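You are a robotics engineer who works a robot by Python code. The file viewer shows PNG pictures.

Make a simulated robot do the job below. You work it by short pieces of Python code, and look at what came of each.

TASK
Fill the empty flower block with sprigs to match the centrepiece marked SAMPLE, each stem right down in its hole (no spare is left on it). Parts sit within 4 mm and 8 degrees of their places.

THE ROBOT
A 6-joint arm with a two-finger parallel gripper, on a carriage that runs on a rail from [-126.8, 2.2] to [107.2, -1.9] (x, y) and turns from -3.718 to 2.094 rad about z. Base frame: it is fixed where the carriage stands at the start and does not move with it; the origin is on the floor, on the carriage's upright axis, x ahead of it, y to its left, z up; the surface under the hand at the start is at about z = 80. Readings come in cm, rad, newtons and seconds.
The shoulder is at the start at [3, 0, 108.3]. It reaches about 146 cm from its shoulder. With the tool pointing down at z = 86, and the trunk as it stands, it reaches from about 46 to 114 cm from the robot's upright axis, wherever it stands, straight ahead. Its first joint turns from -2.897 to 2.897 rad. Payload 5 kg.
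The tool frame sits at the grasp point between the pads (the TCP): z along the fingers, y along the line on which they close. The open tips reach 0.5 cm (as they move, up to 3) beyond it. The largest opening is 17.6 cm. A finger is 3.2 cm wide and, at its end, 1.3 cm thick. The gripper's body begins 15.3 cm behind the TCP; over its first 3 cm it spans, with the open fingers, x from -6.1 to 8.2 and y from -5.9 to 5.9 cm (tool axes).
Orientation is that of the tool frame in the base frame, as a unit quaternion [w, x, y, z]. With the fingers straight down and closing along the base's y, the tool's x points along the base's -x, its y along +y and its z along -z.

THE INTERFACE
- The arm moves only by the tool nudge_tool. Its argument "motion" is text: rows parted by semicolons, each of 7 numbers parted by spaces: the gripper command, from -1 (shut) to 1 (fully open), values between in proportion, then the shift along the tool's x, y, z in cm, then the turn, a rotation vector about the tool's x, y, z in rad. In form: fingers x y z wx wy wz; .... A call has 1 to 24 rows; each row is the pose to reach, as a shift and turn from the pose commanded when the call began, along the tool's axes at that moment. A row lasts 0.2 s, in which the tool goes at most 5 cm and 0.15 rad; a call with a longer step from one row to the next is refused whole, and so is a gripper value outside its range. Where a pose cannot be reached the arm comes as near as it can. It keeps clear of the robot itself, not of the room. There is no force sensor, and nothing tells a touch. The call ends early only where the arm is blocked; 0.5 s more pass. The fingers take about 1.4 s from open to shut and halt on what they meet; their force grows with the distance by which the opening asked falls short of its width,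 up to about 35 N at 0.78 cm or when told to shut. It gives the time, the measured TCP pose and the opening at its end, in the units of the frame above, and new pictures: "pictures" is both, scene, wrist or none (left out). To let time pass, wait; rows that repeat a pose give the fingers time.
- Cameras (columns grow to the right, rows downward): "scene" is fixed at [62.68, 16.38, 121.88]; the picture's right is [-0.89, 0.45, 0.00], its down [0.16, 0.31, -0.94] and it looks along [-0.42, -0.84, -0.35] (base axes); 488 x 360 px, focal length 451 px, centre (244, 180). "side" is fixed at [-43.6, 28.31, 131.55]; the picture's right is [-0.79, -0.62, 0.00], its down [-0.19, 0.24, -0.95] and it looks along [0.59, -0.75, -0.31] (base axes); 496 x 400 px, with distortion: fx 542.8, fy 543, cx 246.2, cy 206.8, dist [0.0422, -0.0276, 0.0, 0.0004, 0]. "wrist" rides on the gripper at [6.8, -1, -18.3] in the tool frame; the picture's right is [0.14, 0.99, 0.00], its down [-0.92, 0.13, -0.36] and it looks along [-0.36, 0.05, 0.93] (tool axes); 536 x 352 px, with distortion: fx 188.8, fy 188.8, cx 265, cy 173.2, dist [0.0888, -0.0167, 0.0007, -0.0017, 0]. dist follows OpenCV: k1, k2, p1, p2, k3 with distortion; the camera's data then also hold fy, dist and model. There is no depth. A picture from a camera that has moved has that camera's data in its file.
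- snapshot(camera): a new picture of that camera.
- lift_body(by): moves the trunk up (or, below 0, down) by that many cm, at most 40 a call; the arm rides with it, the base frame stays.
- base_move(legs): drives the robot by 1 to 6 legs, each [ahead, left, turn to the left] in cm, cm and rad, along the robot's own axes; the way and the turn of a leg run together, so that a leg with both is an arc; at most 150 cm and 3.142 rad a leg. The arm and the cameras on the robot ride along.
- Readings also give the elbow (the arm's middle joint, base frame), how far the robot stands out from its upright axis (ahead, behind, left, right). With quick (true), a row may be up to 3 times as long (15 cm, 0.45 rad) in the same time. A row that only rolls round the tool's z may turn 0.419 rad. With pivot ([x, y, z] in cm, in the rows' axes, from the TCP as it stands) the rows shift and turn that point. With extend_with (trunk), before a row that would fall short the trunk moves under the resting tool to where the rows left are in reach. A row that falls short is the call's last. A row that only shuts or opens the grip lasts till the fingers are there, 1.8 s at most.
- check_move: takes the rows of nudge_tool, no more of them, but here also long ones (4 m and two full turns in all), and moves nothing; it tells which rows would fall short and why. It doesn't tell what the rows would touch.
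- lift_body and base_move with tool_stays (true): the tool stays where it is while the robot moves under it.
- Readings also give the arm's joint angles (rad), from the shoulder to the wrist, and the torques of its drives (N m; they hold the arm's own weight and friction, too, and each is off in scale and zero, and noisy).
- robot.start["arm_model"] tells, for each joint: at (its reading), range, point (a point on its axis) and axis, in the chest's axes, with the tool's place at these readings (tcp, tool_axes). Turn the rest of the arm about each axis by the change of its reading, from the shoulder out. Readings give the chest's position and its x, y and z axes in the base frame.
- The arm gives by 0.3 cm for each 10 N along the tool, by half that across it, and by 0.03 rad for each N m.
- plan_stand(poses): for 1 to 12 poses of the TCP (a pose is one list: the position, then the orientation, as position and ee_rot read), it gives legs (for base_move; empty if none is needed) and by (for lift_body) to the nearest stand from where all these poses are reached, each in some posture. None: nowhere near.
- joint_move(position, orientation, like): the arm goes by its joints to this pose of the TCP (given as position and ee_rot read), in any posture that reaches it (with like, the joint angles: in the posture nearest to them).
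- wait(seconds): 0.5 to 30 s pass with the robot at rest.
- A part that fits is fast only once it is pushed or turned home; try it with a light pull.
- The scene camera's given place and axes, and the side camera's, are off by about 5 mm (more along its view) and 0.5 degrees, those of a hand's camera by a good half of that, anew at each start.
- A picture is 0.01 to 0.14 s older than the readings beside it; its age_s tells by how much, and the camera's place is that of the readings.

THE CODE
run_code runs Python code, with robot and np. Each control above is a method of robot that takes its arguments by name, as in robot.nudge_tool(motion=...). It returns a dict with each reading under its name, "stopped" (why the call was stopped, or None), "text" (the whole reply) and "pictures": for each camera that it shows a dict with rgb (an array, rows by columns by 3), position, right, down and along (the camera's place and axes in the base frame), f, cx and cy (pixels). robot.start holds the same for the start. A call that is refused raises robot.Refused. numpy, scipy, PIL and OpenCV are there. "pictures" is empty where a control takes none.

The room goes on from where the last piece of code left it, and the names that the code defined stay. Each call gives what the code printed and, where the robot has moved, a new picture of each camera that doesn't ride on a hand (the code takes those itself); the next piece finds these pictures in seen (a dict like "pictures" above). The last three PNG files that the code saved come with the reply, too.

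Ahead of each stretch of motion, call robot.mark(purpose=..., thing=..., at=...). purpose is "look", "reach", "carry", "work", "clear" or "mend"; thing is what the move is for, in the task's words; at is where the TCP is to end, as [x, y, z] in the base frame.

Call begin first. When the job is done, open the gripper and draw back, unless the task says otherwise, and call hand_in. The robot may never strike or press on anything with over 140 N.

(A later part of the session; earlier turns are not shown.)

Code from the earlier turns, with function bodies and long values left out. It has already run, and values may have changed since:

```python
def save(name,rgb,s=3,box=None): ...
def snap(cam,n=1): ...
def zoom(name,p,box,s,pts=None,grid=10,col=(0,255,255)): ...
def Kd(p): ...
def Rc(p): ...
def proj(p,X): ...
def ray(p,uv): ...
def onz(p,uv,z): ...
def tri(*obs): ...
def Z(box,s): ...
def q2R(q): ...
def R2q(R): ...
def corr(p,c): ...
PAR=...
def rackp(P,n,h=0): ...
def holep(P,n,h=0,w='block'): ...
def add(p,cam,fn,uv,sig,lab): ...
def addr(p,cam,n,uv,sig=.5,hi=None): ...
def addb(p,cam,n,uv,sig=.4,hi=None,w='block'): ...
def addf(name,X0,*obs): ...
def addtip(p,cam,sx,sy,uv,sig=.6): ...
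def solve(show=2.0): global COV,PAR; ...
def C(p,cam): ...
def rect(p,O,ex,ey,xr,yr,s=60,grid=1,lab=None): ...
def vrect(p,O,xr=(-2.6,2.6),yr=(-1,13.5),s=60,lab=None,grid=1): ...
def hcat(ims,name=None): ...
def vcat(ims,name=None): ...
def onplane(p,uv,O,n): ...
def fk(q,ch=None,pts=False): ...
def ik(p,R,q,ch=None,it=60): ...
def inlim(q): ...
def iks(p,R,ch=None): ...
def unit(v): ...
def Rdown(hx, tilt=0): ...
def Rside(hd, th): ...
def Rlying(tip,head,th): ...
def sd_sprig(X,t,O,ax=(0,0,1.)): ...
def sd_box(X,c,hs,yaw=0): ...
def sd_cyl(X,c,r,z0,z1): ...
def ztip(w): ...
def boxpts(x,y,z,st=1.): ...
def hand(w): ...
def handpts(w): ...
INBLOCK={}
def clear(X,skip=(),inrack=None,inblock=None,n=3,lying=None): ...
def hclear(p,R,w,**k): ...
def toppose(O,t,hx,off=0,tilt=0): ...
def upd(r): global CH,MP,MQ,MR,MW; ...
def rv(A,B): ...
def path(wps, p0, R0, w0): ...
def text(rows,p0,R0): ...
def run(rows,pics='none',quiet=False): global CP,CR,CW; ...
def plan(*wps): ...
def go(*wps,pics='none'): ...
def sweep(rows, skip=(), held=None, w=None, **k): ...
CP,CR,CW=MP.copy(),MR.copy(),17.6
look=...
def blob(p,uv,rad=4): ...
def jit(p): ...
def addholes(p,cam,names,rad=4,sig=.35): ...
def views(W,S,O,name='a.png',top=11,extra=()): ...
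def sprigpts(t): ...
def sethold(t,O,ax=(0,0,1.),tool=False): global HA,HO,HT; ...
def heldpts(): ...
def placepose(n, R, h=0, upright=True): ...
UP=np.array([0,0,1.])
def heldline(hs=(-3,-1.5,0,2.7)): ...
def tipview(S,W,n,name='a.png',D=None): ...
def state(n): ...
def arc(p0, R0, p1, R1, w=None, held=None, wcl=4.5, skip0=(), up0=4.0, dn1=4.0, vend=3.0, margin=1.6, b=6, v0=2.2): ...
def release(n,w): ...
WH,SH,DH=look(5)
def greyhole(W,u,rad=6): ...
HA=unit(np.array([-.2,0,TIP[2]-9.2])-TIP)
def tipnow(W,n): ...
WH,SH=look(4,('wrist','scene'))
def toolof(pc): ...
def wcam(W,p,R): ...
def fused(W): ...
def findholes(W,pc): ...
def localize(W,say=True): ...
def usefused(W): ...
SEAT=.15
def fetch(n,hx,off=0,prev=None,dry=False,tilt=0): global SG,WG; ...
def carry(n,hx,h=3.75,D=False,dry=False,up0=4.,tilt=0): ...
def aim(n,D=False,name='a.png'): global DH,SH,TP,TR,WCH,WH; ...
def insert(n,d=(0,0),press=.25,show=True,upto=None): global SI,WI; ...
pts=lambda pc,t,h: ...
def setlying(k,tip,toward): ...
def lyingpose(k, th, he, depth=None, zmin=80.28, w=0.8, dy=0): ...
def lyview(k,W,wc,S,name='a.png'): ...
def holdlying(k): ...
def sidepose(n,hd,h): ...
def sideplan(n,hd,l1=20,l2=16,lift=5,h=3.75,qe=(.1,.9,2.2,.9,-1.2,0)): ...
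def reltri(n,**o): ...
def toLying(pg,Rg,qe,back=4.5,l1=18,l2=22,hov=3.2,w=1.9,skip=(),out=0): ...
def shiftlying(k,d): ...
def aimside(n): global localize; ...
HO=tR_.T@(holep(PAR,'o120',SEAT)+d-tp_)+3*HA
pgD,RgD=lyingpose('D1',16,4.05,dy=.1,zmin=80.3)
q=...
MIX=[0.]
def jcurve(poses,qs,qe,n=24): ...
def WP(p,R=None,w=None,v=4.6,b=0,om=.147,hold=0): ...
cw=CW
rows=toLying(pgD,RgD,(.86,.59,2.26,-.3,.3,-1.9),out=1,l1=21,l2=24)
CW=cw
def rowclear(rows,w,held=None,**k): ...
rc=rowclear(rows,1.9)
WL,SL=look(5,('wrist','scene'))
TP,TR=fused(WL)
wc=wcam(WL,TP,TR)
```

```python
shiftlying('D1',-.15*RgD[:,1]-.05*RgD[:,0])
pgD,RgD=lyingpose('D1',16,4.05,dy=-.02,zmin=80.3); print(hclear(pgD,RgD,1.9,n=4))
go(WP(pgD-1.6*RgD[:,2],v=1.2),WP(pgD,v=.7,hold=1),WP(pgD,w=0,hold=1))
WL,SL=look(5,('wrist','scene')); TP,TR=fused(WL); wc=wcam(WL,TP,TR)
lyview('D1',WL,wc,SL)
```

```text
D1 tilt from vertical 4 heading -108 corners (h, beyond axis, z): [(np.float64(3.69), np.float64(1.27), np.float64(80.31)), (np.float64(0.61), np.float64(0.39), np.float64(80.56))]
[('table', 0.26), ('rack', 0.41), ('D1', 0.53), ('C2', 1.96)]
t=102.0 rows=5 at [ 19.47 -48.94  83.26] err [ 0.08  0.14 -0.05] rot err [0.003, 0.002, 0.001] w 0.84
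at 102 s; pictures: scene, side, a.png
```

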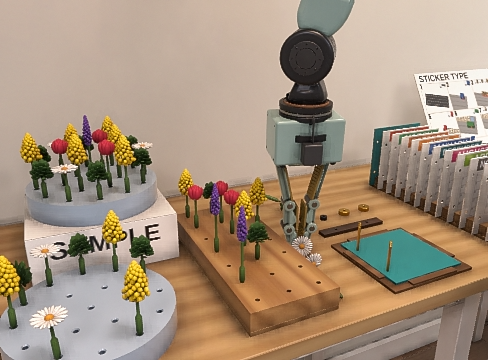

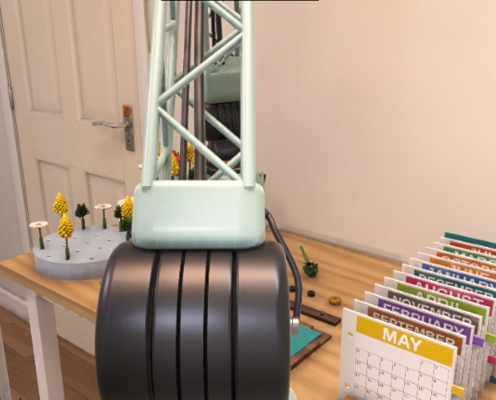

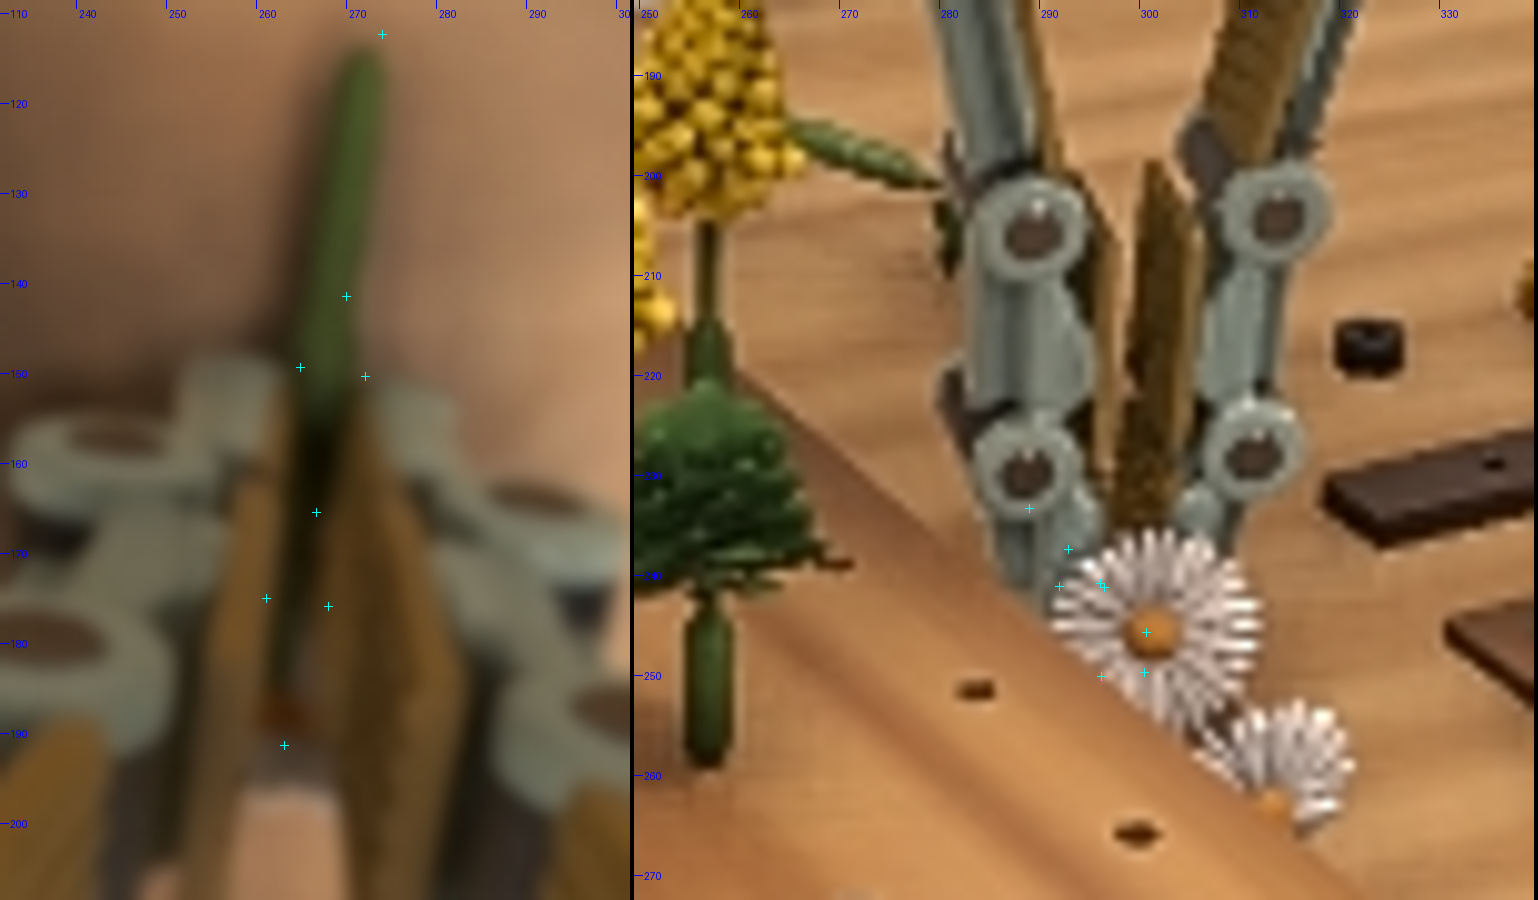

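```python
holdlying('D1'); HO[1]=-.2
MIX[0]=.3
rows=sideplan('o180',-68,l1=26,l2=22,qe=(.2,.9,2.3,.95,-1.3,0))
ck=robot.check_move(motion=text(rows[:24],CP,CR))['text'];print(ck,np.array([r[0] for r in rows]).T.round(1))
rc=rowclear(rows,MW,heldpts())
```

```text
held [ 2.62 -0.13  2.59] [-0.96  0.   -0.27] theta 15.9
q from [ 0.9   0.52  2.2  -0.17  0.39 -2.  ] to [ 0.19  0.81  2.35  1.   -1.3   0.01]
24 rows; clear [('held-block', 0.9), ('held-rack', 1.7), ('rack', 2.15), ('C2', 2.43), ('held-o210', 2.73)] joint margin 0.18 step 0.16 q end [ 0.19  0.86  2.34  0.98 -1.33  0.05]
at the seat [('block', 1.06), ('o210', 1.65), ('o120', 2.12), ('table', 2.54)]
every row is in reach [[ 19.4  19.5  19.8  21.4  23.5  25.5  27.5  29.5  31.4  33.3  35.1  36.8  38.4  40.   41.4  42.8  44.   45.1  46.1  46.9  47.7  48.1  48.1  48.1  48.1  48.1]
 [-48.9 -48.8 -48.8 -48.5 -48.1 -47.7 -47.2 -46.8 -46.4 -45.9 -45.5 -45.  -44.5 -44.  -43.5 -43.  -42.5 -41.9 -41.3 -40.7 -40.  -39.6 -39.5 -39.5 -39.5 -39.5]
 [ 85.2  87.6  90.7  94.8  97.4  99.2 100.5 101.7 102.6 103.4 104.  104.5 104.8 105.  105.  104.9 104.5 103.9 103.  101.6  99.2  95.1  92.8  92.   91.4  90.8]]
[('rack', 1.29), ('rack', 2.07), ('C2', 2.64), ('C2', 2.68), ('C2', 2.48), ('C2', 2.75), ('C2', 3.0), ('C2', 3.95), ('A3', 4.68), ('B3', 5.12), ('A3', 4.98), ('A3', 4.23), ('A3', 3.54), ('A3', 3.59), ('A3', 4.35), ('A3', 5.49), ('A3', 6.82), ('o210', 9.36), ('o210', 8.0), ('o210', 6.45), ('o210', 4.54), ('o210', 3.05), ('o210', 2.79), ('block', 2.07), ('block', 1.49), ('block', 0.9)]
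at 102 s; pictures: scene, side
```

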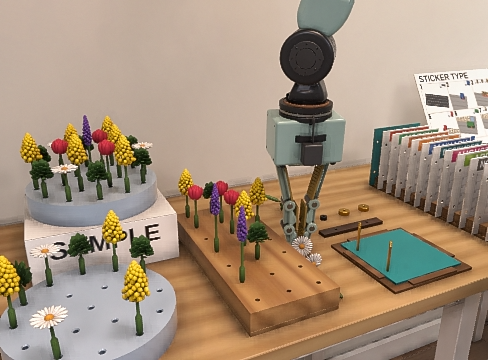

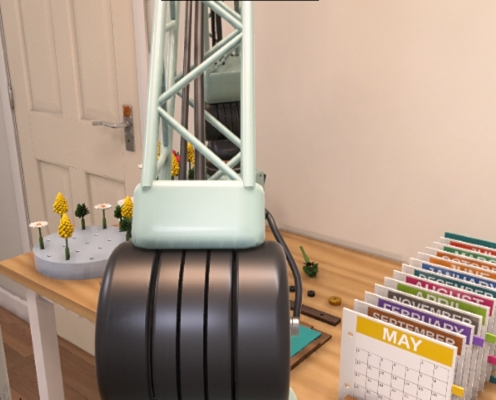

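```python
rows=sideplan('o180',-68,l1=25,l2=19,lift=4,qe=(.2,.9,2.3,.95,-1.3,0)); print(len(rows))
if len(rows)>24:
    e=rows[-1]; rows=rows[:22]+[(e[0]+.8*UP,e[1],e[2]),e]
print(np.array([r[0] for r in rows]).T.round(1))
rc=rowclear(rows,MW,heldpts()); ck=robot.check_move(motion=text(rows,CP,CR))['text'];print(ck)
assert ck.startswith('every') and min(v for k,v in rc[1:-2])>1.6 and max(np.linalg.norm(a[0]-b[0]) for a,b in zip(rows,rows[1:]))<4.95
robot.mark(purpose='carry',thing='daisy sprig',at=sidepose('o180',-68,0)[0].tolist())
run(rows); print(MQ); aimside('o180')
```

```text
q from [ 0.9   0.53  2.2  -0.18  0.37 -2.  ] to [ 0.19  0.81  2.35  1.   -1.3   0.01]
23 rows; clear [('held-block', 0.9), ('held-rack', 1.63), ('held-C2', 1.87), ('held-A3', 1.96), ('rack', 1.97)] joint margin 0.17 step 0.16 q end [ 0.19  0.86  2.34  0.98 -1.33  0.05]
at the seat [('block', 1.06), ('o210', 1.65), ('o120', 2.12), ('table', 2.54)]
25
[[ 19.4  19.5  20.3  22.4  24.4  26.5  28.5  30.4  32.3  34.2  36.   37.7  39.3  40.8  42.2  43.5  44.7  45.7  46.6  47.5  48.   48.1  48.1  48.1]
 [-48.9 -48.8 -48.8 -48.4 -48.  -47.5 -47.1 -46.6 -46.2 -45.7 -45.2 -44.8 -44.3 -43.7 -43.2 -42.6 -42.1 -41.5 -40.8 -40.2 -39.6 -39.5 -39.5 -39.5]
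 [ 85.2  87.7  91.6  95.1  97.2  98.6  99.8 100.7 101.5 102.1 102.6 103.  103.2 103.3 103.2 102.9 102.5 101.8 100.7  98.9  95.4  93.   91.6  90.8]]
[('rack', 1.29), ('rack', 2.08), ('C2', 2.46), ('C2', 2.11), ('C2', 2.15), ('C2', 1.92), ('C2', 2.17), ('C2', 3.38), ('A3', 3.68), ('B3', 3.53), ('A3', 3.31), ('A3', 2.45), ('A3', 1.96), ('A3', 2.77), ('A3', 4.21), ('A3', 5.85), ('A3', 7.48), ('o210', 7.28), ('o210', 5.95), ('o210', 4.46), ('o210', 3.13), ('o210', 2.79), ('block', 1.7), ('block', 0.9)]
every row is in reach
t=107.3 rows=24 at [ 48.04 -39.49  91.04] err [-0.01  0.03  0.25] rot err [0.002, 0.002, 0.003] w 0.84
[ 0.19  0.86  2.34  0.98 -1.33  0.05]
  tip px [159.1 284.2] hole px [159.2 289.7]
  tip px [271.8 113.4] hole px [272.6 103.8]
  tip px [112.2 248.6] hole px [113.1 252.7]
  tip - hole [-0.01  0.16  0.94]  by command [0.   0.   0.75]
at 107 s; pictures: scene, side, a.png
```

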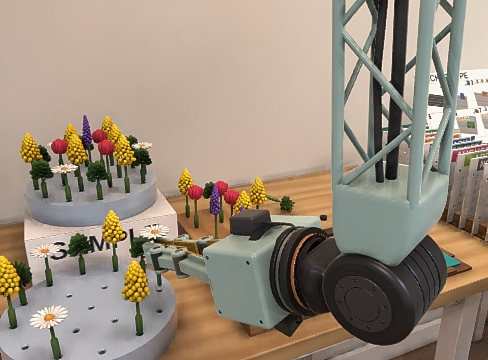

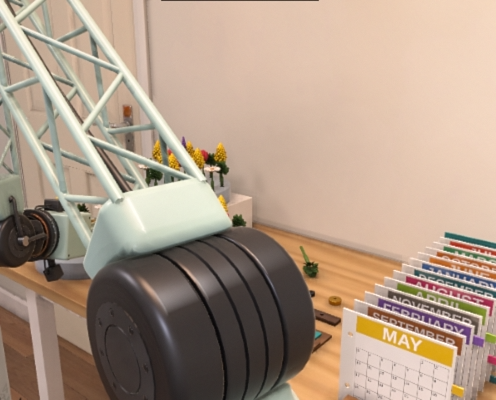

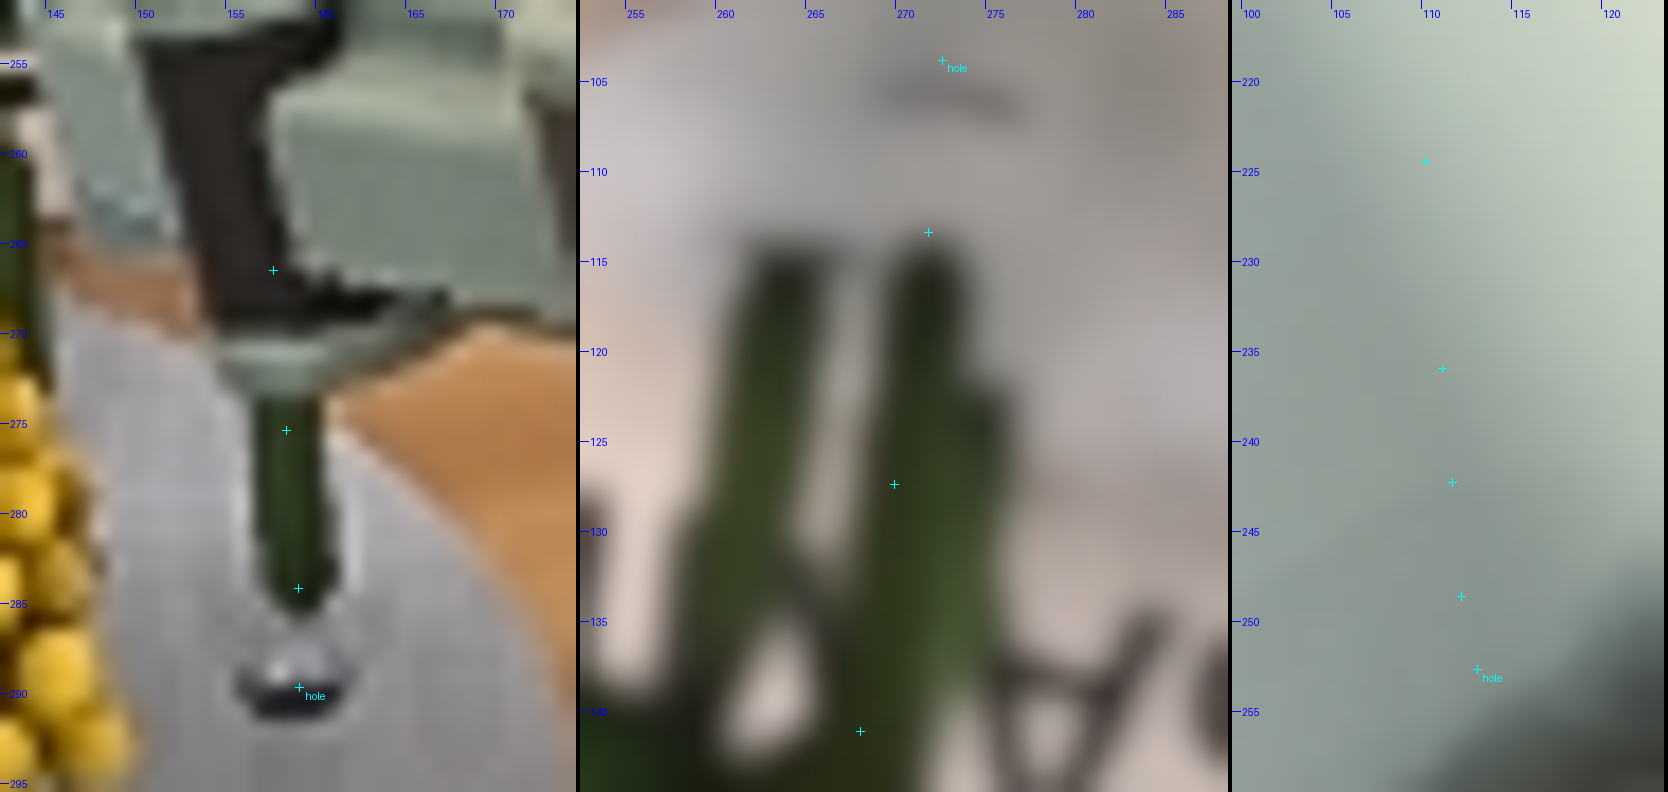

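```python
d=reltri('o180',s=((159.15,283.9),(158.8,289.7)),w=((271.8,115.1),(272.9,106.0)))
print(fused(WH)[0]-CP, fused(WH)[1].T@(holep(PAR,'o180',SEAT)+d-fused(WH)[0]),HO-3*HA)
```

```text
tip - hole [-0.07  0.14  0.92] [[-0.1, 0.2], [-0.2, 0.3]]
[-0.01  0.15  0.19] [ 5.53 -0.26  3.42] [ 5.51 -0.2   3.41]
at 107 s; pictures: none, as the robot has not moved
```

```python
insert('o180',(.06,-.08),press=.15)
```

```text
t=108.8 rows=6 at [ 48.08 -39.63  86.92] err [-0.03 -0.03  0.03] rot err [-0.005, -0.002, 0.0] w 0.84
no holes seen
  shoulder - seat [-0.04 -0.04 -0.05] torques [1.34, -62.78, -4.68, -6.09, -0.54, -3.55, -0.38] [-0.51, -60.27, -4.53, -4.04, -1.06, -1.62, -0.3]
at 109 s; pictures: scene, side, a.png
```

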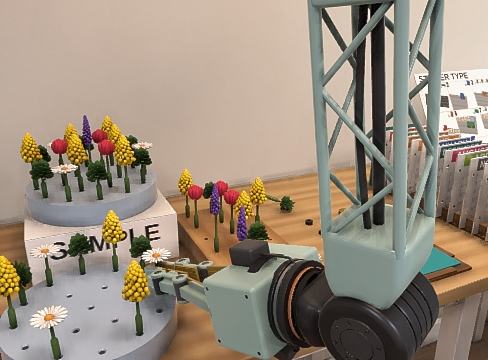

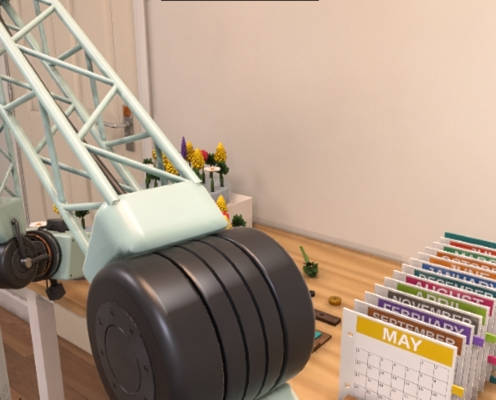

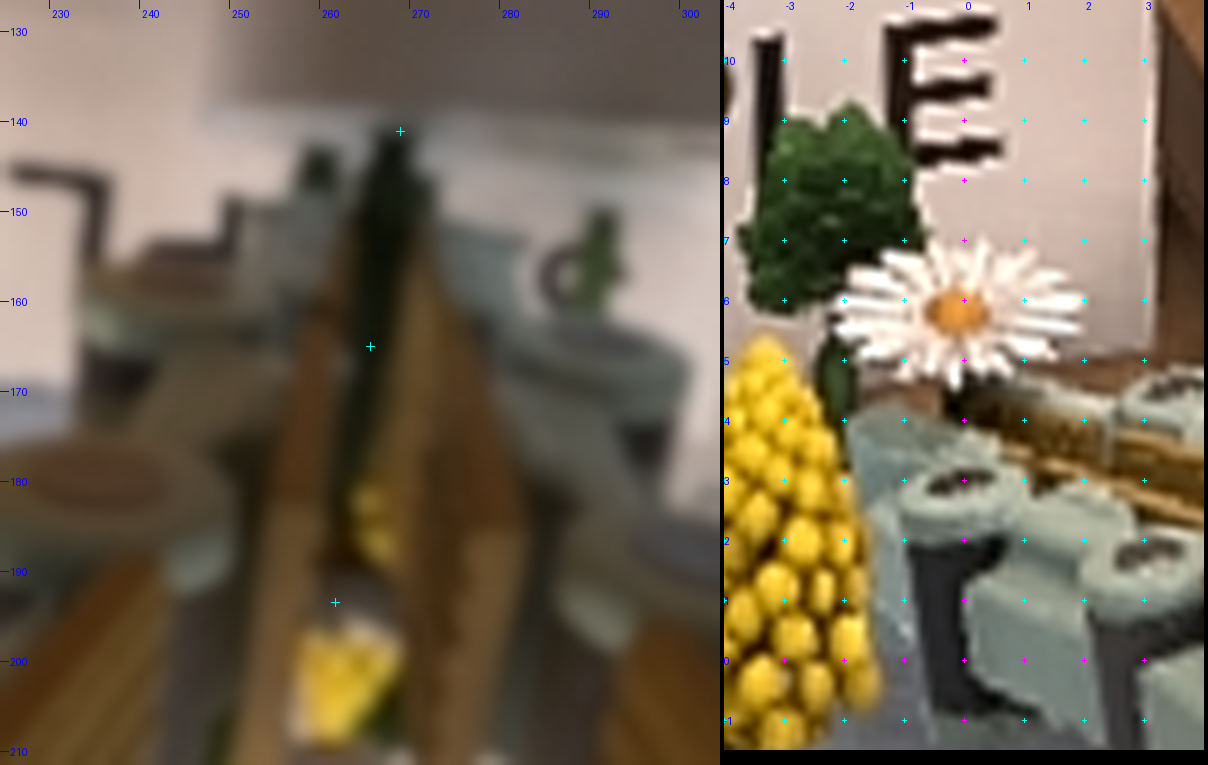

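```python
INBLOCK['o180']='D'
pgG,RgG=lyingpose('G',9,2.6,depth=1.25,dy=.1)
print(hclear(pgG,RgG,1.9,n=6)); sols=iks(pgG,RgG);print([(q.round(2).tolist(),round(inlim(q),2)) for q in sols])
cw=CW;CW=1.9;MIX[0]=.45
cand=[]
for qe in sols:
    rows=toLying(pgG,RgG,qe,out=0,l1=22,l2=20); cand.append(rows)
    print(robot.check_move(motion=text(rows[:24],CP,CR))['text']); rowclear(rows,1.9)
CW=cw
```

```text
G tilt from vertical 25 heading -41 corners (h, beyond axis, z): [(np.float64(2.4), np.float64(1.23), np.float64(81.17)), (np.float64(-0.76), np.float64(0.73), np.float64(82.52))]
[('G', 0.39), ('table', 1.12), ('cal', 5.8), ('rack', 6.08), ('nut1', 7.21), ('bar', 11.64)]
[([1.23, 0.64, 2.18, 1.83, 0.22, 0.82], 0.39), ([1.23, 0.64, 2.18, -1.31, -0.22, -2.32], 0.39)]
q from [ 0.12  0.91  2.37  1.04 -1.37  0.13] to [1.26 0.53 2.21 1.48 0.22 1.16]
26 rows; clear [('o180', 0.33), ('G', 0.59), ('A3', 0.9), ('block', 1.14), ('A5', 1.72)] joint margin 0.16 step 0.16 q end [1.25 0.58 2.2  1.66 0.22 0.99]
[[ 47.5  46.7  46.5  45.5  43.9  42.3  40.7  39.   37.2  35.3  33.5  31.5  29.6  27.6  25.6  23.6  21.6  19.7  17.9  16.1  14.5  13.   11.9  12.   12.5  13. ]
 [-38.1 -36.2 -35.8 -37.4 -39.2 -40.9 -42.6 -44.2 -45.8 -47.3 -48.8 -50.2 -51.6 -52.9 -54.1 -55.3 -56.5 -57.6 -58.7 -59.8 -60.9 -62.2 -63.9 -65.1 -65.7 -66.1]
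 [ 87.4  88.   90.7  94.7  97.   98.4  99.4 100.2 100.7 101.2 101.5 101.7 101.8 101.8 101.7 101.5 101.2 100.8 100.3  99.5  98.6  97.1  94.3  90.7  88.8  87.4]]
every row is in reach
[('o180', 0.47), ('o180', 0.44), ('o180', 1.1), ('o180', 2.71), ('A5', 2.81), ('A5', 1.72), ('A5', 2.37), ('A3', 2.12), ('A3', 1.15), ('A3', 1.25), ('A3', 2.83), ('B3', 4.01), ('C2', 4.49), ('C2', 3.96), ('C2', 3.8), ('C2', 3.97), ('C2', 4.74), ('C2', 6.0), ('C2', 7.51), ('rack', 13.82), ('rack', 13.67), ('cal', 11.27), ('G', 7.33), ('G', 3.71), ('G', 1.84), ('G', 0.59)]
q from [ 0.12  0.91  2.37  1.04 -1.37  0.13] to [ 1.26  0.53  2.21 -1.66 -0.22 -1.98]
30 rows; clear [('o180', 0.33), ('G', 0.59), ('block', 1.14), ('o120', 2.1), ('o210', 2.37)] joint margin 0.06 step 0.18 q end [ 1.25  0.58  2.2  -1.48 -0.22 -2.15]
[[ 47.5  46.7  46.7  47.2  47.5  47.5  47.2  46.4  45.4  44.1  42.7  41.1  39.4  37.7  35.9  34.   32.1  30.2  28.2  26.2  24.2  22.2  20.1  18.1  16.1  14.2
   12.5  12.   12.5  13. ]
 [-38.1 -36.2 -35.8 -36.8 -38.1 -39.4 -40.8 -42.1 -43.3 -44.4 -45.5 -46.6 -47.6 -48.5 -49.5 -50.4 -51.4 -52.3 -53.4 -54.4 -55.5 -56.7 -57.9 -59.3 -60.7 -62.2
  -63.8 -65.1 -65.7 -66.1]
 [ 87.4  88.   90.7  95.1  98.3 100.6 102.5 104.  105.1 105.8 106.3 106.6 106.6 106.4 106.2 105.7 105.2 104.7 104.  103.3 102.5 101.7 100.7  99.7  98.4  96.7
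   94.3  90.7  88.8  87.4]]
every row is in reach
[('o180', 0.47), ('o180', 0.44), ('o180', 1.02), ('o180', 3.07), ('o120', 4.78), ('o120', 6.95), ('o180', 9.73), ('sample', 15.62), ('sample', 15.66), ('sample', 15.8), ('sample', 15.98), ('sample', 16.07), ('sample', 16.04), ('ped', 15.54), ('ped', 15.26), ('ped', 15.22), ('ped', 15.54), ('ped', 16.14), ('C2', 6.61), ('C2', 5.21), ('C2', 4.76), ('C2', 5.58), ('C2', 5.98), ('C2', 7.02), ('C2', 8.84), ('cal', 9.18), ('G', 7.13), ('G', 3.73), ('G', 1.85), ('G', 0.59)]
at 109 s; pictures: scene, side
```

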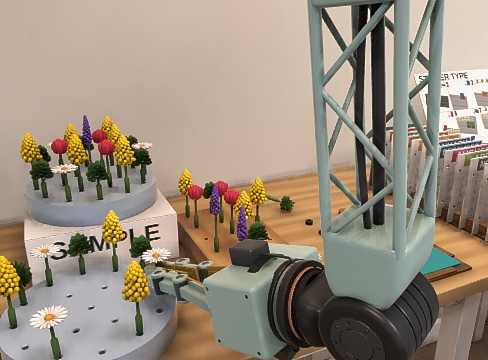

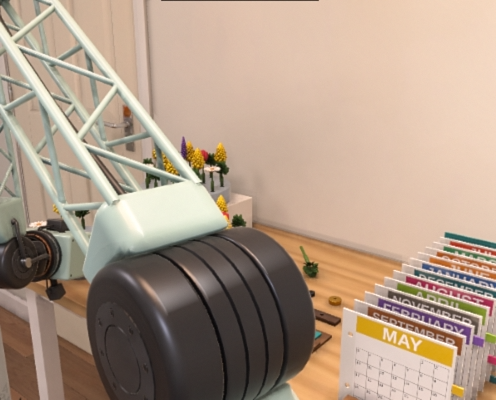

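```python
cw=CW;CW=1.9
rows=toLying(pgG,RgG,sols[0],out=0,l1=28,l2=19,hov=4.2,back=4.3); CW=cw
if len(rows)>24: print('trim',len(rows)); rows=rows[:24]
rc=rowclear(rows,1.9); ck=robot.check_move(motion=text(rows,CP,CR))['text'];print(ck, RgG.T@(rows[-1][0]-pgG), rv(RgG,rows[-1][1]))
assert ck.startswith('every') and min(v for k,v in rc[3:-2])>1.8
release('o180',1.9)
robot.mark(purpose='reach',thing='green sprig lying on the table',at=pgG.tolist())
run(rows); print(MQ)
WL,SL=look(5,('wrist','scene')); TP,TR=fused(WL); wc=wcam(WL,TP,TR)
lyview('G',WL,wc,SL); vrect(C(SL,'scene'),holep(PAR,'o180',SEAT),(-3,3),(-1.5,8)).save('b.png')
```

```text
q from [ 0.12  0.91  2.37  1.03 -1.37  0.13] to [1.26 0.52 2.21 1.42 0.22 1.22]
26 rows; clear [('o180', 0.33), ('block', 1.14), ('G', 1.37), ('o120', 2.11), ('o210', 2.38)] joint margin 0.17 step 0.15 q end [1.25 0.57 2.2  1.6  0.22 1.04]
[[ 47.5  46.7  46.6  46.   44.6  43.   41.3  39.6  37.8  35.9  34.   32.   30.   28.   26.   23.9  21.9  19.9  18.   16.2  14.5  12.9  11.7  11.7  12.2  12.7]
 [-38.1 -36.2 -36.1 -37.2 -39.1 -40.8 -42.6 -44.2 -45.8 -47.4 -48.9 -50.3 -51.7 -53.  -54.3 -55.5 -56.6 -57.7 -58.8 -59.8 -60.9 -62.1 -63.6 -64.8 -65.4 -65.8]
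 [ 87.4  88.   91.1  95.4  98.7 100.6 102.  102.9 103.6 104.  104.4 104.5 104.5 104.4 104.1 103.8 103.3 102.7 102.  101.   99.8  98.2  95.3  91.7  89.7  88.3]]
trim 26
[('o180', 0.46), ('o180', 0.38), ('o180', 0.98), ('o180', 3.44), ('A5', 3.76), ('A5', 3.74), ('A5', 4.68), ('A3', 4.37), ('A3', 3.64), ('A3', 3.76), ('A3', 4.6), ('ped', 15.37), ('B2', 8.23), ('B2', 8.29), ('C2', 6.26), ('C2', 6.21), ('C2', 6.49), ('rack', 15.58), ('rack', 15.37), ('rack', 15.15), ('rack', 14.81), ('cal', 12.07), ('cal', 8.38), ('G', 4.71)]
every row is in reach [ 0.14 -0.08 -7.89] [ 0.  0. -0.]
t=109.7 rows=1 at [ 48.   -39.62  86.87] err [-0.11 -0.02 -0.02] rot err [-0.005, -0.002, 0.0] w 1.92
t=114.9 rows=24 at [ 11.57 -64.77  91.73] err [-0.09  0.06  0.07] rot err [0.006, -0.005, -0.0] w 1.92
[1.27 0.51 2.21 1.38 0.24 1.26]
at 115 s; pictures: scene, side, a.png, b.png
```

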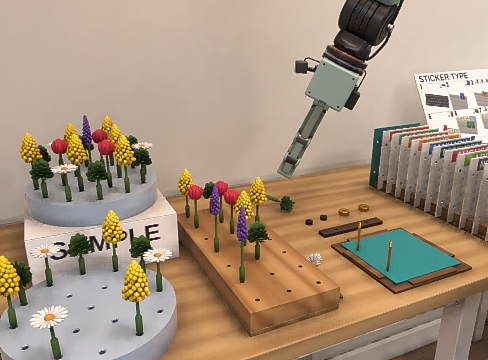

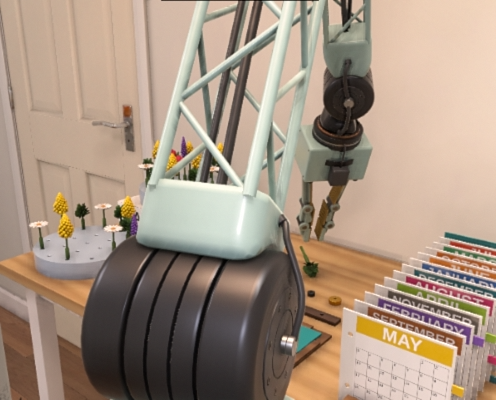

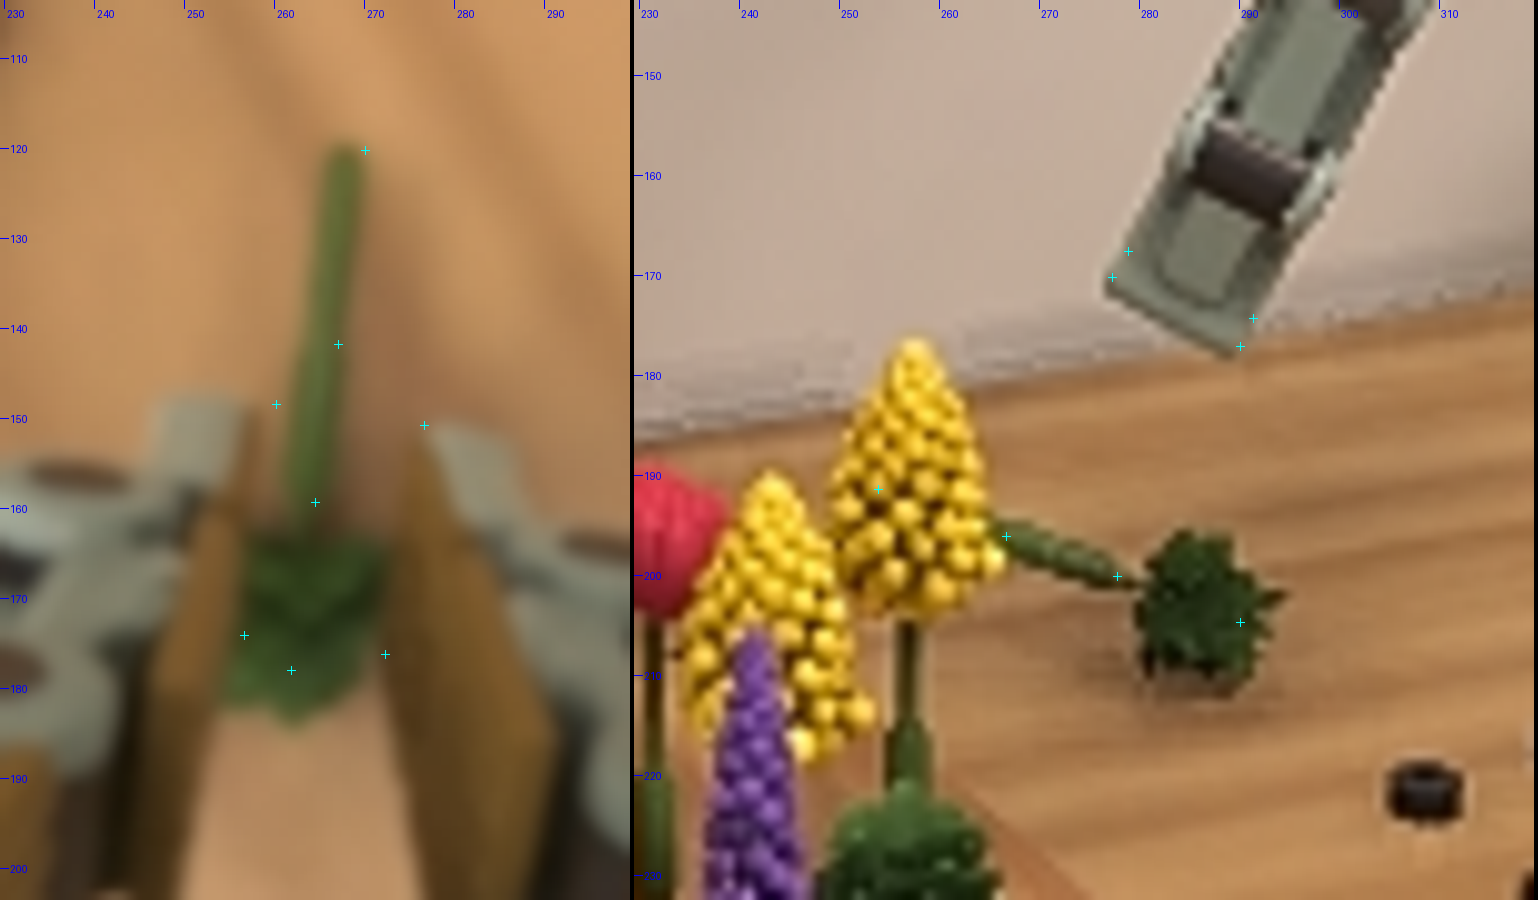

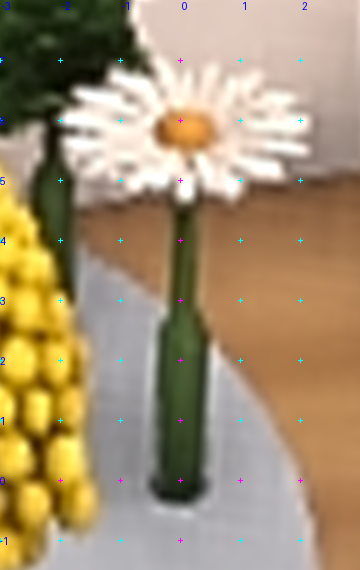

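```python
shiftlying('G',-.2*RgG[:,1]+.1*RgG[:,0])
pgG,RgG=lyingpose('G',9,2.6,depth=1.25,dy=.1); print(hclear(pgG,RgG,1.9,n=3))
go(WP(pgG-3.5*RgG[:,2],RgG,v=2.5),WP(pgG-1.5*RgG[:,2],v=1.3),WP(pgG,v=.8,hold=1),WP(pgG,w=0,hold=1))
WL,SL=look(5,('wrist','scene')); TP,TR=fused(WL); wc=wcam(WL,TP,TR)
lyview('G',WL,wc,SL)
```

```text
G tilt from vertical 25 heading -41 corners (h, beyond axis, z): [(np.float64(2.4), np.float64(1.23), np.float64(81.21)), (np.float64(-0.76), np.float64(0.73), np.float64(82.56))]
[('G', 0.39), ('table', 1.16), ('rack', 5.87)]
t=117.2 rows=7 at [ 14.18 -66.81  84.63] err [-0.05  0.08  0.13] rot err [0.002, -0.003, -0.004] w 0.85
at 117 s; pictures: scene, side, a.png
```

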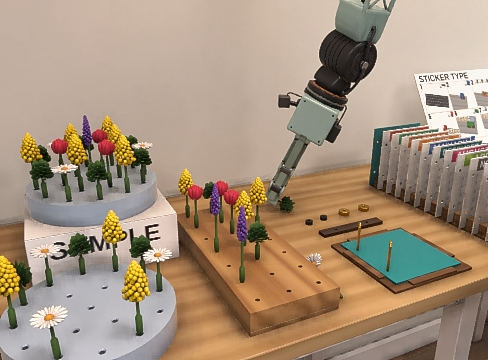

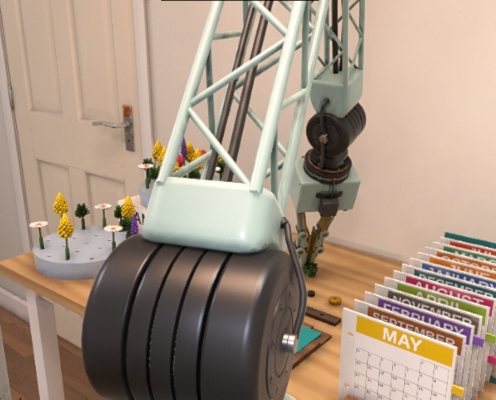

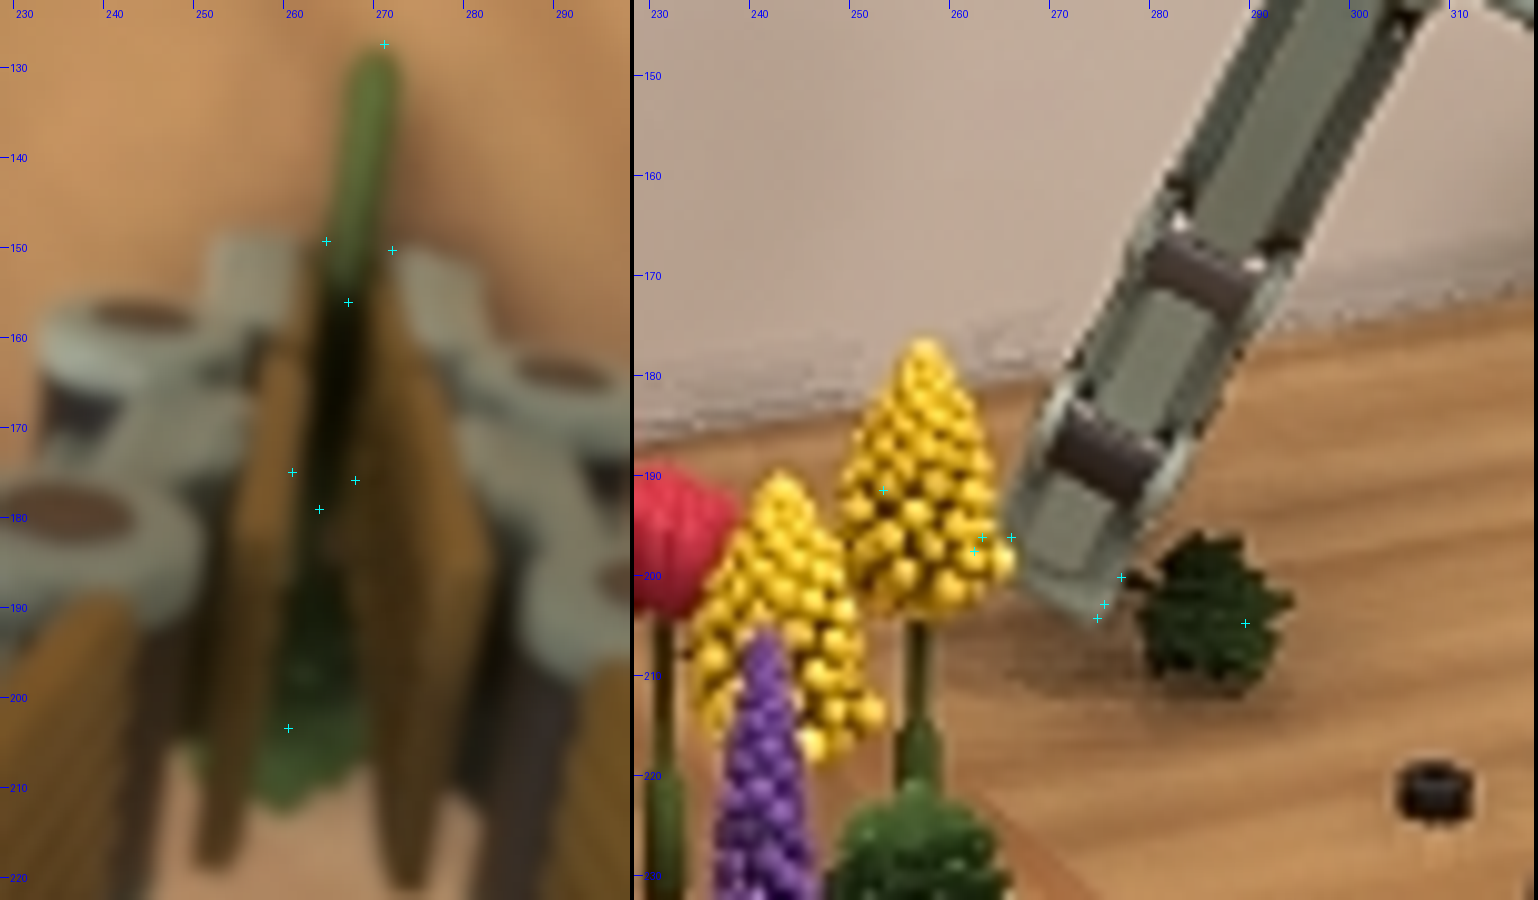

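```python
holdlying('G'); HO[1]=-.2
MIX[0]=.2
for hd in(-68,-74,-80): print(hd,[hclear(*sidepose('o90',hd,h),w,n=3) for h,w in((.95,1.9),(3.75,.85),(6,.85))])
rows=sideplan('o90',-72,l1=24,l2=22,lift=4,qe=(.05,.9,2.1,1.2,-1.3,-.1)); print(len(rows))
print(np.array([r[0] for r in rows]).T.round(1))
rc=rowclear(rows,MW,heldpts()); ck=robot.check_move(motion=text(rows[:24],CP,CR))['text'];print(ck)
```

```text
held [ 1.02 -0.13  2.19] [-0.99  0.   -0.16] theta 9.0
-68 [[('block', 0.42), ('o120', 1.24), ('o60', 1.94)], [('o60', 0.99), ('o120', 1.13), ('block', 3.23)], [('o60', 1.25), ('o120', 1.37), ('block', 5.48)]]
-74 [[('block', 0.42), ('o120', 1.61), ('o60', 1.91)], [('o60', 0.93), ('o120', 1.47), ('block', 3.23)], [('o60', 1.16), ('o120', 1.54), ('block', 5.48)]]
-80 [[('block', 0.42), ('o120', 1.86), ('o60', 1.88)], [('o60', 0.91), ('o120', 1.56), ('block', 3.23)], [('o60', 1.09), ('o120', 1.62), ('block', 5.48)]]
q from [1.24 0.57 2.2  1.62 0.22 1.03] to [-0.02  0.93  2.09  1.3  -1.38 -0.11]
26 rows; clear [('held-block', 0.75), ('o60', 0.94), ('o120', 1.4), ('held-o120', 1.62), ('held-o60', 1.83)] joint margin 0.26 step 0.41 q end [-0.02  0.98  2.08  1.29 -1.39 -0.08]
at the seat [('block', -0.53), ('o60', 2.07), ('o120', 2.13), ('table', 3.08)]
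28
[[ 13.7  13.   13.9  16.   18.3  20.6  22.9  25.3  27.6  30.   32.3  34.6  36.9  39.2  41.4  43.6  45.7  47.7  49.7  51.6  53.5  55.3  57.1  58.   58.1  58.1
   58.1  58.1]
 [-66.4 -65.8 -65.5 -64.2 -62.9 -61.5 -60.1 -58.6 -57.1 -55.5 -53.9 -52.2 -50.4 -48.6 -46.8 -44.9 -43.  -41.1 -39.1 -37.1 -35.1 -33.1 -31.  -29.8 -29.6 -29.6
  -29.6 -29.6]
 [ 86.1  88.3  92.   95.5  97.6  99.2 100.4 101.3 102.1 102.7 103.2 103.6 103.8 104.  104.  103.9 103.7 103.3 102.7 102.  100.9  99.5  96.9  93.1  90.9  90.1
   89.5  88.9]]
[('table', 1.55), ('table', 3.77), ('table', 7.39), ('rack', 10.59), ('B0', 9.59), ('C2', 8.48), ('C2', 7.09), ('C2', 6.09), ('C2', 5.58), ('C2', 5.8), ('C2', 6.81), ('B2', 8.01), ('ped', 13.16), ('ped', 13.71), ('sample', 14.31), ('o210', 10.02), ('o210', 9.62), ('o180', 9.22), ('o120', 7.25), ('o120', 5.2), ('o120', 3.41), ('o120', 2.44), ('o120', 1.8), ('o120', 1.68), ('o60', 1.15), ('o60', 1.07), ('o60', 1.0), ('block', 0.75)]
every row is in reach
at 117 s; pictures: scene, side
```

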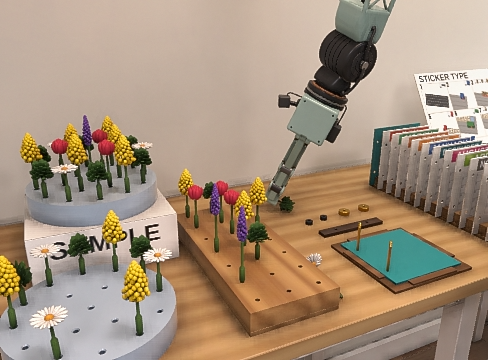

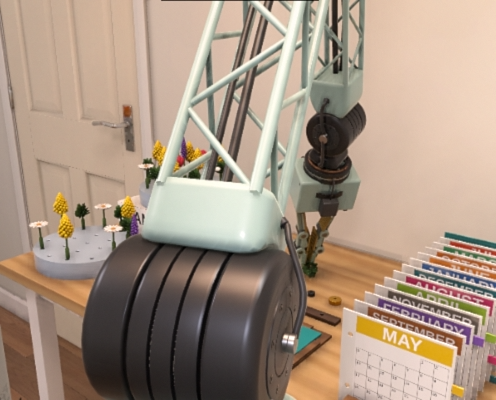

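```python
rows=sideplan('o90',-72,l1=22,l2=28,lift=4,qe=(.05,.9,2.1,1.2,-1.3,-.1)); print(len(rows))
print(np.array([r[0] for r in rows]).T.round(1))
rc=rowclear(rows,MW,heldpts()); ck=robot.check_move(motion=text(rows[:24],CP,CR))['text'];print(ck)
assert ck.startswith('every') and min(v for k,v in rc[1:-5])>1.6
robot.mark(purpose='carry',thing='green sprig',at=sidepose('o90',-72,.95)[0].tolist())
run(rows[:24]); print(MQ)
go(WP(rows[-1][0]+1.3*UP,rows[-1][1],v=3),WP(rows[-1][0],v=.65)); aimside('o90')
```

```text
q from [1.24 0.57 2.2  1.62 0.22 1.03] to [-0.02  0.93  2.09  1.3  -1.38 -0.11]
26 rows; clear [('held-block', 0.75), ('o60', 0.94), ('o120', 1.4), ('held-o120', 1.62), ('held-o60', 1.83)] joint margin 0.27 step 0.42 q end [-0.02  0.98  2.08  1.29 -1.39 -0.08]
at the seat [('block', -0.53), ('o60', 2.07), ('o120', 2.13), ('table', 3.08)]
28
[[ 13.6  13.   14.   16.2  18.4  20.7  23.   25.3  27.6  29.9  32.3  34.6  36.9  39.2  41.5  43.7  45.9  48.   50.   52.   54.   55.9  57.5  58.   58.1  58.1
   58.1  58.1]
 [-66.4 -65.8 -65.4 -64.1 -62.8 -61.4 -60.  -58.6 -57.1 -55.5 -53.9 -52.2 -50.4 -48.6 -46.7 -44.8 -42.9 -40.9 -38.8 -36.8 -34.7 -32.5 -30.5 -29.7 -29.6 -29.6
  -29.6 -29.6]
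 [ 86.1  88.4  92.1  95.4  97.6  99.3 100.6 101.8 102.7 103.6 104.3 104.9 105.4 105.7 105.9 105.9 105.8 105.5 105.  104.1 102.9 100.8  97.3  93.3  91.   90.1
   89.5  88.9]]
[('table', 1.57), ('table', 3.82), ('table', 7.49), ('rack', 10.47), ('B0', 9.43), ('C2', 8.42), ('C2', 7.2), ('C2', 6.42), ('C2', 6.22), ('C2', 6.64), ('sample', 13.91), ('sample', 14.03), ('sample', 14.35), ('sample', 14.85), ('sample', 15.52), ('sample', 16.31), ('sample', 17.07), ('block', 17.44), ('block', 16.7), ('o120', 6.62), ('o120', 4.8), ('o120', 3.29), ('o120', 2.49), ('o120', 1.73), ('o60', 1.15), ('o60', 1.07), ('o60', 1.0), ('block', 0.75)]
every row is in reach
t=122.7 rows=24 at [ 58.11 -29.99  93.19] err [ 0.08 -0.24 -0.07] rot err [-0.003, 0.002, 0.002] w 0.85
[-0.01  0.91  2.1   1.29 -1.38 -0.13]
t=123.8 rows=4 at [ 58.01 -29.68  89.05] err [-0.06 -0.04  0.14] rot err [0.002, -0.001, 0.004] w 0.85
  tip px [101.4 344.6] hole px [101.8 350.9]
  tip px [269.9 128.7] hole px [271.4 119.5]
  tip px [ 48.  251.4] hole px [ 48.6 255.4]
  tip - hole [-0.04  0.04  0.87]  by command [0.   0.   0.75]
at 124 s; pictures: scene, side, a.png
```

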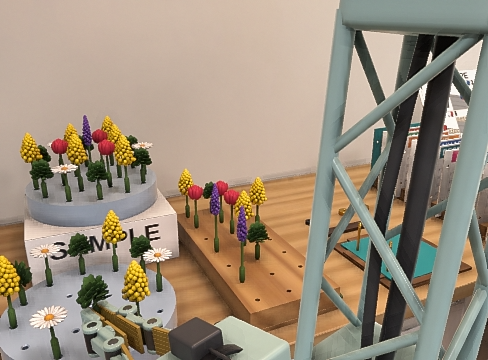

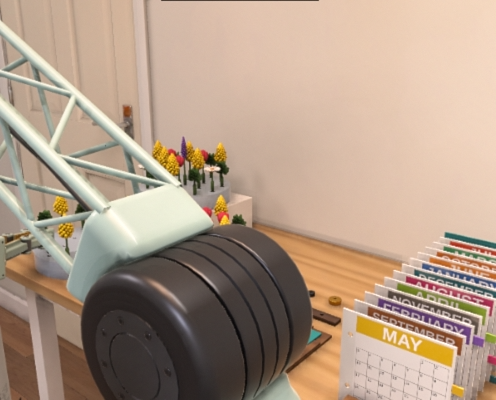

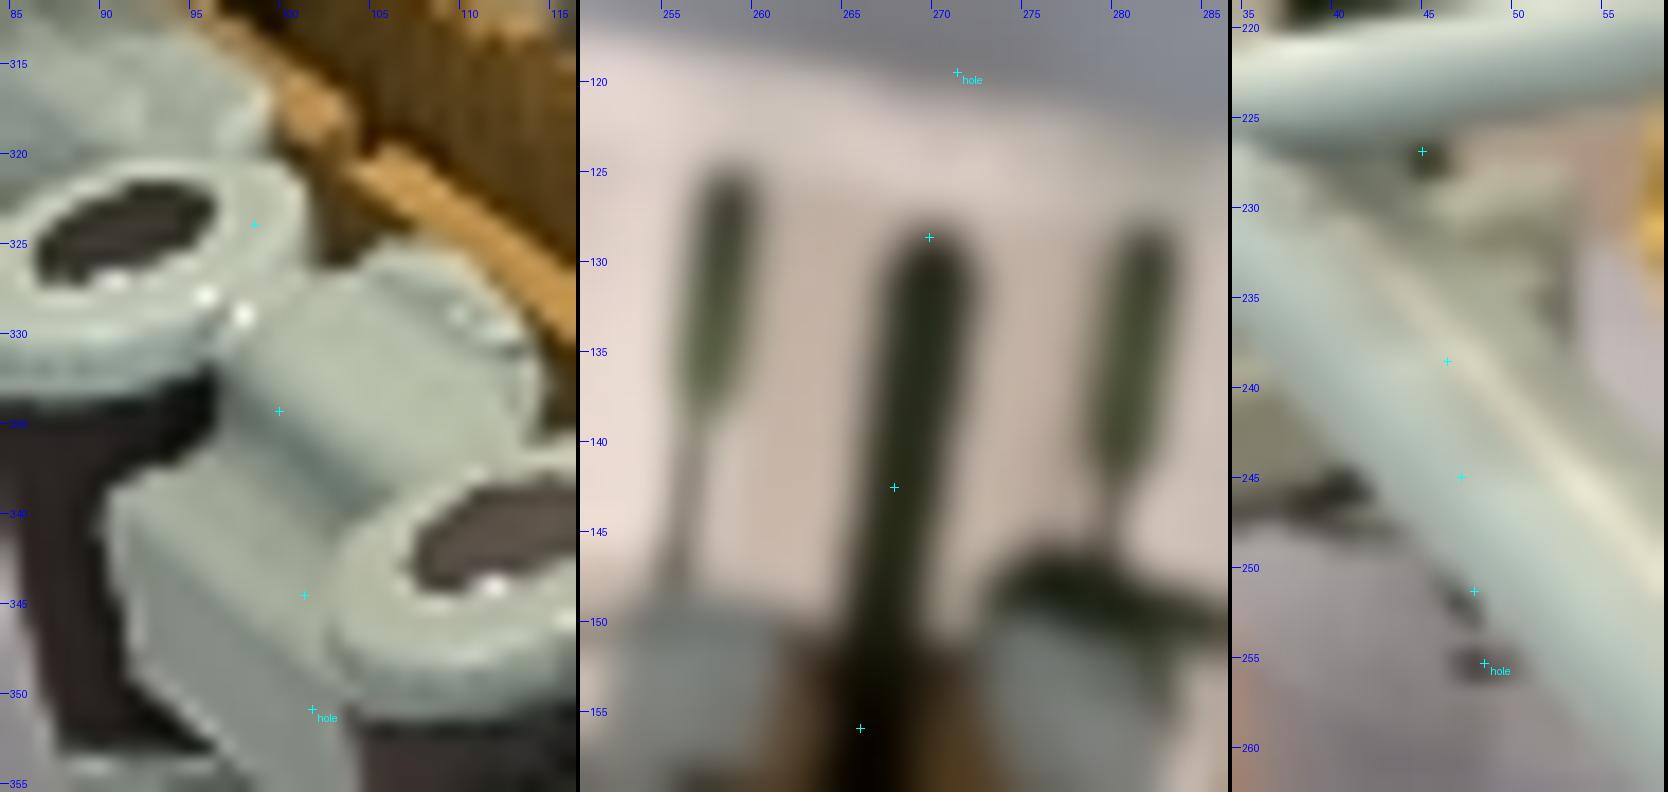

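```python
pts={n:proj(WCH,holep(PAR,n,SEAT+.1)) for n in INBLOCK}; pts['o90']=proj(WCH,holep(PAR,'o90',SEAT)); pts['tip']=proj(WCH,TP+TR@(HO-3.15*HA))
a=zoom(None,WH,(185,100,335,170),10,pts,grid=5)
Sc=C(SH,'scene');Dc=C(DH,'side');hp={f'_{h}':TP+TR@(HO+h*HA) for h in(-3.15,0,2.7,3.3,5,6.9)}
b=zoom(None,SH,(70,268,120,325),10,{k:proj(Sc,v) for k,v in hp.items()}); c=zoom(None,DH,(28,203,68,260),10,{k:proj(Dc,v) for k,v in hp.items()})
vcat([a,hcat([b,c])],'a.png')
```

```text
at 124 s; pictures: a.png
```

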